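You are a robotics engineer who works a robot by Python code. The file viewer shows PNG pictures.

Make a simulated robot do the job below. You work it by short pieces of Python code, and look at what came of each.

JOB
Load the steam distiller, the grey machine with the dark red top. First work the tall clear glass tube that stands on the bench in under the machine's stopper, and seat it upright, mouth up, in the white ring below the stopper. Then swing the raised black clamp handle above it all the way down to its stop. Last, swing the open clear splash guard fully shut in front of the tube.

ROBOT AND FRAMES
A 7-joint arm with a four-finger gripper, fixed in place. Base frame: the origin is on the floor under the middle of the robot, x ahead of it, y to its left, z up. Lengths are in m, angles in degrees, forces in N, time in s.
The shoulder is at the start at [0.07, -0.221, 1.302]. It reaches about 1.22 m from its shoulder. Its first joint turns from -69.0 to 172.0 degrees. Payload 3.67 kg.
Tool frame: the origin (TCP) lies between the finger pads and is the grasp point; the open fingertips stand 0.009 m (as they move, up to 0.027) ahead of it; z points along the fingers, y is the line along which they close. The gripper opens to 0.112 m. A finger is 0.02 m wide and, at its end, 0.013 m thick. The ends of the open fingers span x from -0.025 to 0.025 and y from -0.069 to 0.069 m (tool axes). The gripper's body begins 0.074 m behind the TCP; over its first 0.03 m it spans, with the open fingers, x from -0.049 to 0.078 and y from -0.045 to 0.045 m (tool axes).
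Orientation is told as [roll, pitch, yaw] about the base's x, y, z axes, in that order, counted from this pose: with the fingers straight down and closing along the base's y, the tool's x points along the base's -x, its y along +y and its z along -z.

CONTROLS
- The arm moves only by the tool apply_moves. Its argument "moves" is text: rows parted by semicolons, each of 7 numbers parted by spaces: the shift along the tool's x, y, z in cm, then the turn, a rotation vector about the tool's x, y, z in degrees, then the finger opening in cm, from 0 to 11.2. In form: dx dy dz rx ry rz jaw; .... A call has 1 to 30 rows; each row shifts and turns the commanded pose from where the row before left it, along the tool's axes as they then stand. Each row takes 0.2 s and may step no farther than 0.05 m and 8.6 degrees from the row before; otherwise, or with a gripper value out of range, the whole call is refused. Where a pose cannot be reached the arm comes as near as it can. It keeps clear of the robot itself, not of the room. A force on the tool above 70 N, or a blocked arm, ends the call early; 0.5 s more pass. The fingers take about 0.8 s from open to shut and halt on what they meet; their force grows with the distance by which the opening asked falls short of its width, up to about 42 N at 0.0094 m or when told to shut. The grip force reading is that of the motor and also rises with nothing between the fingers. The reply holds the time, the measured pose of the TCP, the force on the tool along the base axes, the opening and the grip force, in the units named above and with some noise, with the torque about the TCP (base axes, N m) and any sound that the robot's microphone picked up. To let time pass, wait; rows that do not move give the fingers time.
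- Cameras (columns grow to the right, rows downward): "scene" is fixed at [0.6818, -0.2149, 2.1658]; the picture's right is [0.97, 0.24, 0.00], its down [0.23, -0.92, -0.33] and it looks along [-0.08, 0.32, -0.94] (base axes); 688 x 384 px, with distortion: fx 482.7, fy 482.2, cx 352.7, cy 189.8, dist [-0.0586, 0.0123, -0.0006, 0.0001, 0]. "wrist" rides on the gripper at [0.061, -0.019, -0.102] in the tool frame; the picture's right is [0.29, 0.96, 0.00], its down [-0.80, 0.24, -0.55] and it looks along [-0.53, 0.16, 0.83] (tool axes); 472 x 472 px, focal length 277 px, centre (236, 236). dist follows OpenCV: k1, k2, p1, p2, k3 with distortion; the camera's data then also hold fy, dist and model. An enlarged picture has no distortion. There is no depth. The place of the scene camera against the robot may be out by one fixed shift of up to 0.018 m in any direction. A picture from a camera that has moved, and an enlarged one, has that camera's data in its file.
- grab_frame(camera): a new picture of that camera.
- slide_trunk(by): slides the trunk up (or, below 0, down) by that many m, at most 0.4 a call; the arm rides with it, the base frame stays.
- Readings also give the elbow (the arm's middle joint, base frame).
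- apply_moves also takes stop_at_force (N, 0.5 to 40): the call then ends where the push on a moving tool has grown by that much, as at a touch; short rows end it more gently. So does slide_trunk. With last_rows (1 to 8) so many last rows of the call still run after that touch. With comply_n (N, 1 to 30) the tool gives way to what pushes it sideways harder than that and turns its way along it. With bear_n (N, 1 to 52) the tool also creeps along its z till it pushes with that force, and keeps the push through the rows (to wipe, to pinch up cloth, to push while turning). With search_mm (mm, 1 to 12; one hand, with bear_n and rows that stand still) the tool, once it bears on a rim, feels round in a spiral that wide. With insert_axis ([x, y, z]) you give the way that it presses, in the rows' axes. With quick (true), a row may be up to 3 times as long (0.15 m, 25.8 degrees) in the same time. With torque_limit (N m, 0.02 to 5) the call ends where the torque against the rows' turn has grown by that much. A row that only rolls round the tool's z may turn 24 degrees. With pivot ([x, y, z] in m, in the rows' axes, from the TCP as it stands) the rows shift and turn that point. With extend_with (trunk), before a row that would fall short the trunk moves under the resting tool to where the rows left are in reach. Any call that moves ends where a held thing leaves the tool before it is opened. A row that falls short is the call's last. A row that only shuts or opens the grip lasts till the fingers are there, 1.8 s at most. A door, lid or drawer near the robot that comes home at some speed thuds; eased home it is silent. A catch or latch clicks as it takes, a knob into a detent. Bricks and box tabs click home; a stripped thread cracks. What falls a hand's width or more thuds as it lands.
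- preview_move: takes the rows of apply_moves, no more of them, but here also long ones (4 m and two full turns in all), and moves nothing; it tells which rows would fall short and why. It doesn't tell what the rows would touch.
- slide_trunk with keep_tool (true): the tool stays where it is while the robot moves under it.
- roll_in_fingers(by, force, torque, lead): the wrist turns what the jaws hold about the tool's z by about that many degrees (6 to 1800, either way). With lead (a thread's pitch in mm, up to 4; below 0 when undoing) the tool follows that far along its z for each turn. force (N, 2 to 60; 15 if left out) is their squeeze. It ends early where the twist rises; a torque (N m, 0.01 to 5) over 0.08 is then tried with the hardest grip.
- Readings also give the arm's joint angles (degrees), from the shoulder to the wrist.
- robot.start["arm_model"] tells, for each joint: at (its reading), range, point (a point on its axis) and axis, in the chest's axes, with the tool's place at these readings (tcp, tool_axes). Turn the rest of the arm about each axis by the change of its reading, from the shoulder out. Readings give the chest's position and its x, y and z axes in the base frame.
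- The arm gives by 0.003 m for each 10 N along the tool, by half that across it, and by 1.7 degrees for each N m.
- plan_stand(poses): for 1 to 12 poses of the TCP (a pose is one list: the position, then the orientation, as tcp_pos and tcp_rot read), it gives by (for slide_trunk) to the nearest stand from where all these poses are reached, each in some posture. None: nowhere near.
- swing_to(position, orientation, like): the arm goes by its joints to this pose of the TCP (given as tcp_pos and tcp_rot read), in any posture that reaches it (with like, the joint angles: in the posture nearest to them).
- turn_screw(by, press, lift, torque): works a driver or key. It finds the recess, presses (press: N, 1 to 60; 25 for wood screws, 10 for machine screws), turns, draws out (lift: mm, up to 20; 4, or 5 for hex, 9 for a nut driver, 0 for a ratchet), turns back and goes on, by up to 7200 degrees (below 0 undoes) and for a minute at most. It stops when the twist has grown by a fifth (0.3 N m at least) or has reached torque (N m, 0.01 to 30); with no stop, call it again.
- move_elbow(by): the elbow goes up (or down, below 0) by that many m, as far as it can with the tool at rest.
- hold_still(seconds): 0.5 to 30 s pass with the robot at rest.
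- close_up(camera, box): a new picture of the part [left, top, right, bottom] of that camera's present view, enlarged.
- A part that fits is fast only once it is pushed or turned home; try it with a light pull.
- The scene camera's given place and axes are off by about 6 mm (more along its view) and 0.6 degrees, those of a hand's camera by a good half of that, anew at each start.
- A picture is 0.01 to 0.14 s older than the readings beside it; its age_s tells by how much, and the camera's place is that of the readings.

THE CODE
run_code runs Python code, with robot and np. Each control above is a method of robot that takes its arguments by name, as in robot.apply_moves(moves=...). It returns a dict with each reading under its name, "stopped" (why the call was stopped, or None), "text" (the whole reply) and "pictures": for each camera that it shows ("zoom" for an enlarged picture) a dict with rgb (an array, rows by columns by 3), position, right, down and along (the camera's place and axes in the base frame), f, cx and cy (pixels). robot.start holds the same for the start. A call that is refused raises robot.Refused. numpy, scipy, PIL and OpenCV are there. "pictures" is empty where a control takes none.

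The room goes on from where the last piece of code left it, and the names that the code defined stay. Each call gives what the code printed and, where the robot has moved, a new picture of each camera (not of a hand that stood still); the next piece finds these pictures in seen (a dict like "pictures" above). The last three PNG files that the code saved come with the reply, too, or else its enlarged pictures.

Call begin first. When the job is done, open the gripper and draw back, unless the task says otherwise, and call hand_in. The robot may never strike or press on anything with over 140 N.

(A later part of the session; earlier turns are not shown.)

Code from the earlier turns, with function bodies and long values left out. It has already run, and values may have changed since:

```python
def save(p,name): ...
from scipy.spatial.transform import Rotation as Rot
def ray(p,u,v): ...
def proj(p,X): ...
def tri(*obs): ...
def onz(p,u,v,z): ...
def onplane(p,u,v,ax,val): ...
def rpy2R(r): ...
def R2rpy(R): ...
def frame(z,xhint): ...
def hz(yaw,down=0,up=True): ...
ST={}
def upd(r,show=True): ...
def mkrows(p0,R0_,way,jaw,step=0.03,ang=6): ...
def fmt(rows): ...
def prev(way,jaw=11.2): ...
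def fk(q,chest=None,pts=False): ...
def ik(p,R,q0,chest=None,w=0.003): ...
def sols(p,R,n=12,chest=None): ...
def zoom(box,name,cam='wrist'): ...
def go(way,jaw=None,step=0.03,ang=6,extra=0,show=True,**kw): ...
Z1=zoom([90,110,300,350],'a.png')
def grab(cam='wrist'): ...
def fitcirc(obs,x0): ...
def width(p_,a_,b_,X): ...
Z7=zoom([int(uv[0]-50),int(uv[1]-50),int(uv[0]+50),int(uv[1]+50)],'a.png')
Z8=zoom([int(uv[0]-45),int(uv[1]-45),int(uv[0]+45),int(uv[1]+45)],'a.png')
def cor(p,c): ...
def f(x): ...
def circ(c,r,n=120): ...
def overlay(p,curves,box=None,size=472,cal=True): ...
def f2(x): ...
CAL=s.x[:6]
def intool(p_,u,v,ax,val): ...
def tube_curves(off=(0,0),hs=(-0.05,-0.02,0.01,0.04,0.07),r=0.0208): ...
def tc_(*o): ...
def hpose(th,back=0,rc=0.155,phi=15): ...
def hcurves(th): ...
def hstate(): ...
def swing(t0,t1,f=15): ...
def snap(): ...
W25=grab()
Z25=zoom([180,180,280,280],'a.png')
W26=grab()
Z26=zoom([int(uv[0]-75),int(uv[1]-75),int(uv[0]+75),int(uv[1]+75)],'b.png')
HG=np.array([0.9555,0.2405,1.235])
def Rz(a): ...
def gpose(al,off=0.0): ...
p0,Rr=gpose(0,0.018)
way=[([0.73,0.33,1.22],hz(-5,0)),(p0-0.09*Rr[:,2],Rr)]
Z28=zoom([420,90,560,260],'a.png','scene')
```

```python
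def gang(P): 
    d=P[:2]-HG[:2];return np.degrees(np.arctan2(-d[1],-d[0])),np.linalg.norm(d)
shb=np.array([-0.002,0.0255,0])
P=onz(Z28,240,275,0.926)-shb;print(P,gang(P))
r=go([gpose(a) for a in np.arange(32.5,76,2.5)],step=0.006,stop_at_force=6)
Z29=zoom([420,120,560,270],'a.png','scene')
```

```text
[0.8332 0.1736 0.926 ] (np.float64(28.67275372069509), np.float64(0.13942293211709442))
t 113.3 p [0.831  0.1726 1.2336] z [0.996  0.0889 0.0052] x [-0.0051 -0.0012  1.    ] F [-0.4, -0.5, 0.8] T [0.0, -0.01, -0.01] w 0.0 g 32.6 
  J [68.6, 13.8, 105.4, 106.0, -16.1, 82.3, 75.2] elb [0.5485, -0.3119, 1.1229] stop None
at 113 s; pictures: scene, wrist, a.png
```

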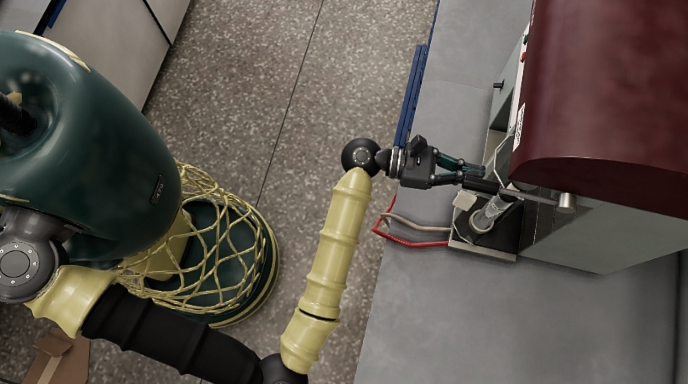

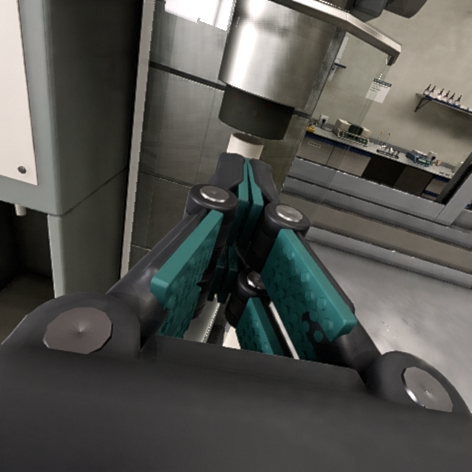

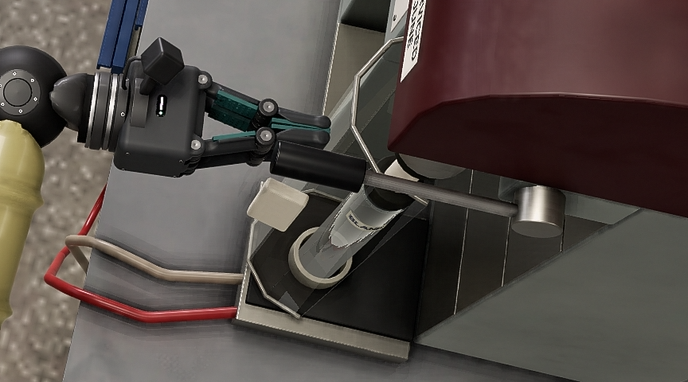

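```python
P=onz(Z29,299,317,0.926)-shb;print(P,gang(P))
r=go([gpose(a) for a in np.arange(76,101,1.0)],step=0.006,stop_at_force=4)
r=upd(robot.hold_still(seconds=0.6))
print([ (a,gpose(a)[0]) for a in (88,90,92,94)])
Z30=zoom([420,120,560,270],'a.png','scene')
```

```text
[0.9228 0.1047 0.926 ] (np.float64(76.45742228135684), np.float64(0.13970390855506176))
t 117.1 p [0.8496 0.1508 1.2333] z [0.99   0.1409 0.0039] x [-0.0047  0.0052  1.    ] F [-0.7, -1.1, 0.0] T [-0.03, -0.02, -0.04] w 0.0 g 31.6 
  J [69.0, 17.4, 105.8, 106.4, -13.8, 76.3, 75.4] elb [0.5465, -0.3425, 1.1297] stop stopped in row 16: the force on the tool changed by as much as was asked; the commanded pose now lies on the row's line, as far along as the tool got
t: 117.1
tcp_pos: [0.8496, 0.1508, 1.2333]
tcp_rot: [124.0, 89.6, -47.9]
ft_force: [-0.7, -1.1, 0.0]
ft_torque: [-0.03, -0.02, -0.04]
width: 0.0
finger_force: 31.6
joint angles: [69.0, 17.4, 105.8, 106.4, -13.8, 76.3, 75.4]
elbow: [0.5465, -0.3425, 1.1297]
joints allow a turn about the tool's z of: [140.0, -250.0]
trunk travel left (down, up): [-0.747, 0.093]
chest position: [-0.0002, -0.0009, 1.2984]
chest axes: [[1.0, -0.0002, 0.0], [0.0002, 1.0, 0.0001], [0.0, -0.0001, 1.0]]
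heard: click
stopped in row 16: the force on the tool changed by as much as was asked; the commanded pose now lies on the row's line, as far along as the tool got
t 117.7 p [0.8496 0.1508 1.2333] z [0.9903 0.1392 0.0052] x [-0.0061  0.0062  1.    ] F [-0.5, -0.6, -0.4] T [-0.02, 0.03, -0.02] w 0.0 g 32.1 
  J [69.0, 17.4, 105.8, 106.4, -13.8, 76.3, 75.4] elb [0.5465, -0.344, 1.1287] stop None
[(88, array([0.8495, 0.151 , 1.235 ])), (90, array([0.8522, 0.148 , 1.235 ])), (92, array([0.8549, 0.1453, 1.235 ])), (94, array([0.8577, 0.1426, 1.235 ]))]
at 118 s; pictures: scene, wrist, a.png
```

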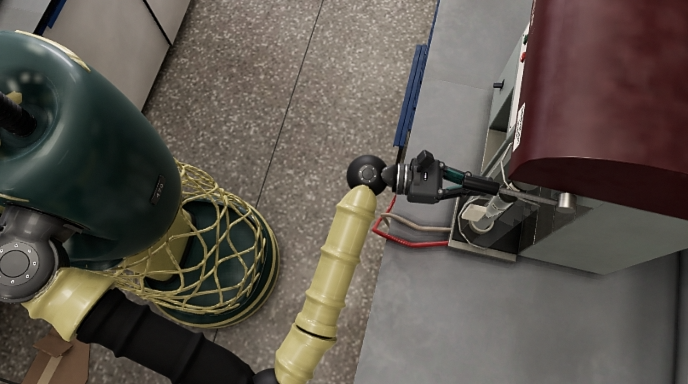

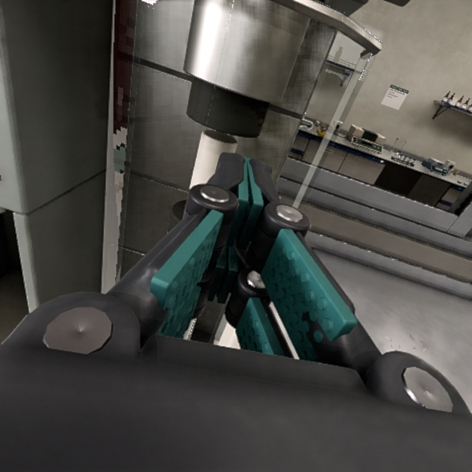

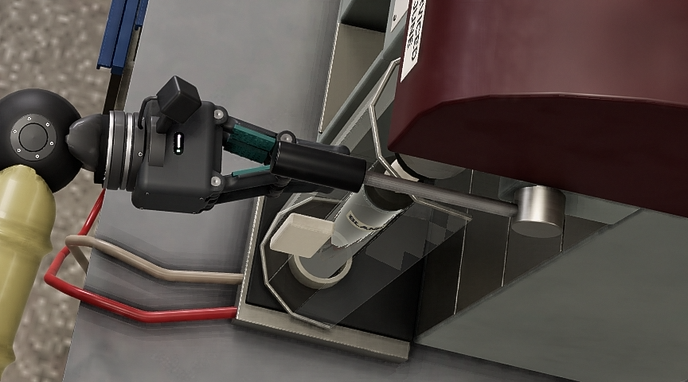

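```python
P=onz(Z30,330,328,0.926)-shb;print(P,gang(P))
Pg=ST['p'].copy();Rg=ST['R'].copy()
r=go([(Pg+0.006*Rg[:,2],Rg)],step=0.0005,stop_at_force=6,show=False)
r=upd(robot.hold_still(seconds=0.6))
Z31=zoom([420,120,560,270],'a.png','scene')
print('picture change at the free edge',np.abs(Z31['rgb'][300:345,270:350].astype(int)-Z30['rgb'][300:345,270:350]).mean())
ST.pop('cp',None);ST.pop('cR',None)
r=go([(Pg-0.03*Rg[:,2],Rg)],step=0.006)
r=go([(Pg-0.12*Rg[:,2],Rg),([0.66,0.10,1.27],hz(10,-3))],step=0.02,extra=1)
r=go([([0.66,0.10,1.27],hz(10,-3))],jaw=11.2,extra=3)
Z32=zoom([420,120,560,270],'b.png','scene')
```

```text
[0.9558 0.101  0.926 ] (np.float64(90.14123611587179), np.float64(0.1394926621533043))
t: 119.3
tcp_pos: [0.8489, 0.1505, 1.2332]
tcp_rot: [123.6, 89.6, -48.3]
ft_force: [-1.4, -1.4, -0.6]
ft_torque: [-0.02, -0.01, -0.02]
width: 0.0
finger_force: 32.5
joint angles: [69.1, 17.3, 105.7, 106.3, -13.8, 76.3, 75.4]
elbow: [0.5465, -0.344, 1.1287]
joints allow a turn about the tool's z of: [140.0, -250.0]
trunk travel left (down, up): [-0.747, 0.093]
chest position: [-0.0002, -0.0011, 1.2984]
chest axes: [[1.0, 0.0002, 0.0], [-0.0002, 1.0, 0.0003], [0.0, -0.0003, 1.0]]
stopped in row 6: the force on the tool changed by as much as was asked; the commanded pose now lies on the row's line, as far along as the tool got
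t 119.9 p [0.8489 0.1505 1.2332] z [0.99   0.1409 0.0029] x [-0.0035  0.0039  1.    ] F [-1.3, -0.3, 0.0] T [0.02, 0.04, 0.01] w 0.0 g 32.7 
  J [69.1, 17.3, 105.7, 106.3, -13.8, 76.3, 75.4] elb [0.5465, -0.344, 1.1287] stop None
picture change at the free edge 1.535462962962963
t 121.3 p [0.8221 0.1469 1.2326] z [0.9903 0.1392 0.0043] x [-0.0051  0.0048  1.    ] F [0.8, -0.8, -0.3] T [0.03, -0.02, 0.01] w 0.0 g 32.7 
  J [68.6, 18.2, 105.3, 110.3, -14.2, 79.4, 75.1] elb [0.5436, -0.351, 1.1238] stop None
t 124.0 p [0.6605 0.0998 1.2695] z [0.9824 0.1803 0.0488] x [-0.0481 -0.0087  0.9988] F [0.1, -0.9, -0.3] T [0.01, 0.01, 0.04] w 0.0 g 32.2 
  J [67.2, 23.1, 105.1, 132.9, -16.2, 93.6, 71.6] elb [0.5256, -0.3951, 1.1159] stop None
t 125.5 p [0.6609 0.0993 1.2698] z [0.9823 0.1803 0.0506] x [-0.0495 -0.0103  0.9987] F [-0.2, -0.3, 0.3] T [0.04, -0.01, -0.02] w 0.1121 g 0.1 
  J [67.2, 23.1, 105.1, 132.8, -16.1, 93.5, 71.7] elb [0.5256, -0.3951, 1.1159] stop None
at 126 s; pictures: scene, wrist, a.png, b.png
```

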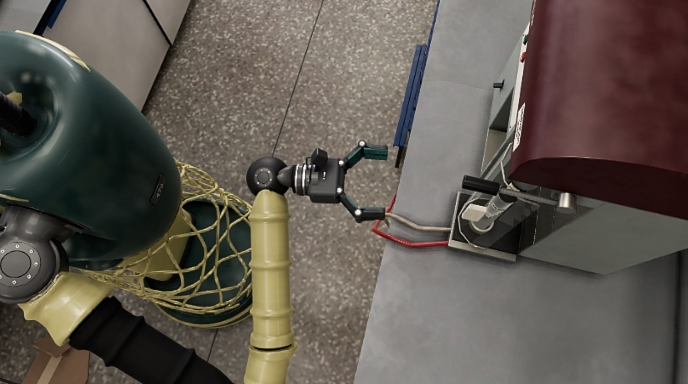

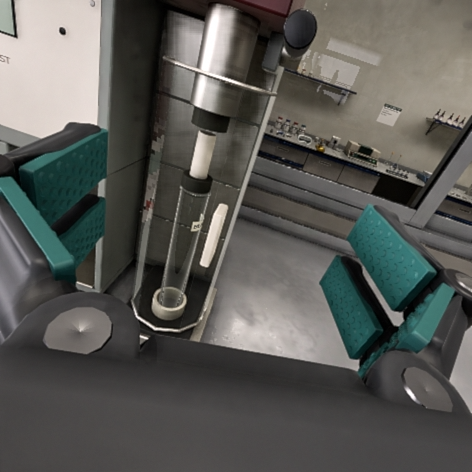

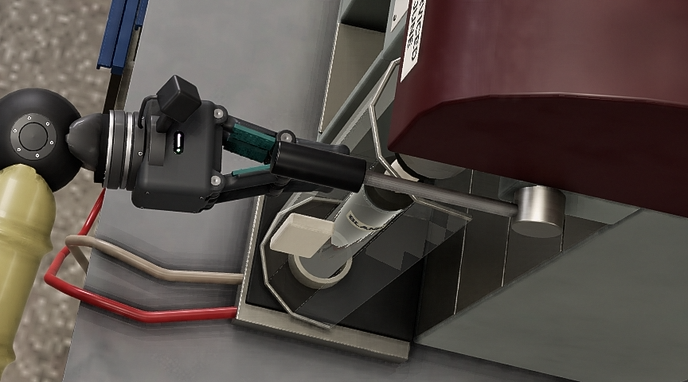

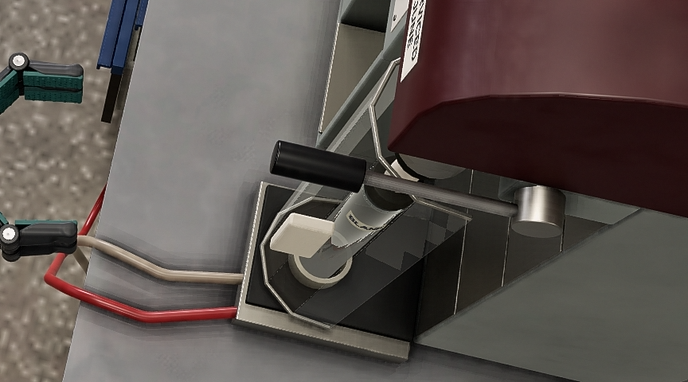

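```python
r=upd(robot.hold_still(seconds=4))
Z33=zoom([420,120,560,270],'a.png','scene')
print('change',np.abs(Z33['rgb'][100:,230:].astype(int)-Z32['rgb'][100:,230:]).mean())
Z34=zoom([50,0,380,340],'b.png')
print('handle end',onplane(cor(Z34,CAL),*[(301-50+5)*472/340,27*472/340],1,0.098), onplane(cor(seen['wrist'],CAL),301,27,0,0.803))
```

```text
t 129.5 p [0.6609 0.0994 1.2698] z [0.9823 0.1803 0.0506] x [-0.0495 -0.0103  0.9987] F [0.2, -0.8, 0.4] T [0.0, 0.01, 0.0] w 0.1121 g 0.1 
  J [67.2, 23.1, 105.1, 132.8, -16.1, 93.5, 71.7] elb [0.5256, -0.3951, 1.1159] stop None
change 0.7980091259149142
handle end [0.7503 0.098  1.3563] [0.803  0.0988 1.3646]
at 130 s; pictures: scene, wrist, a.png, b.png
```

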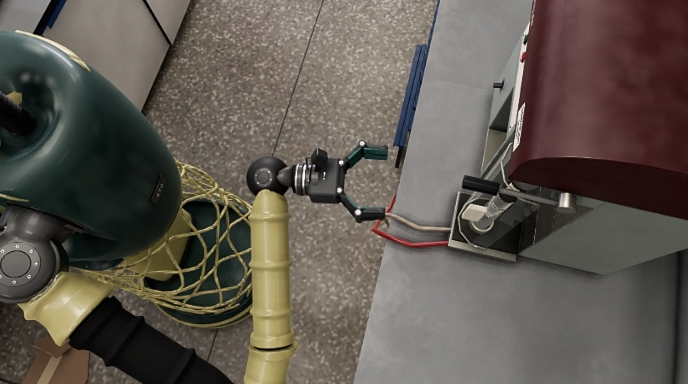

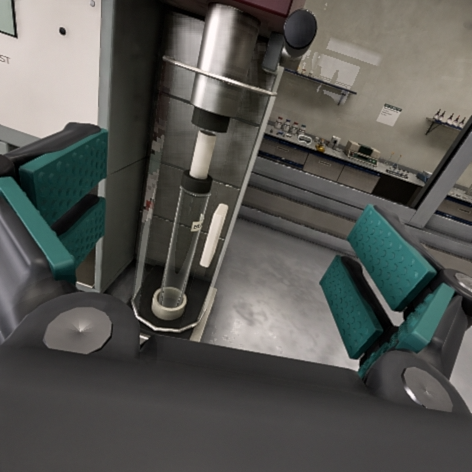

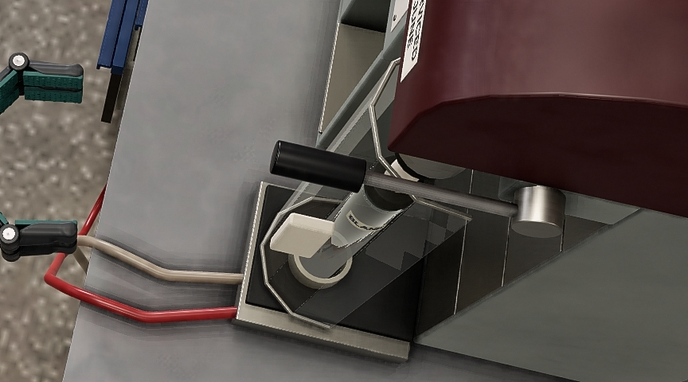

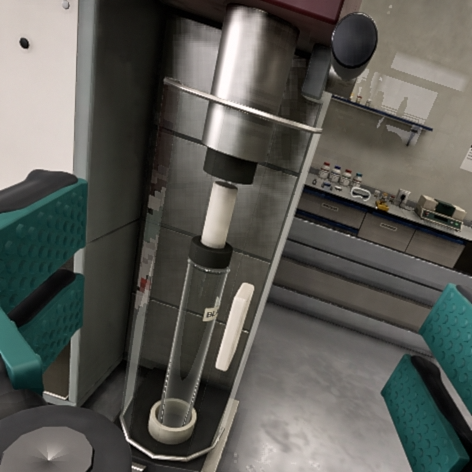

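Request:
hand_in()

```text
Handed in.
```

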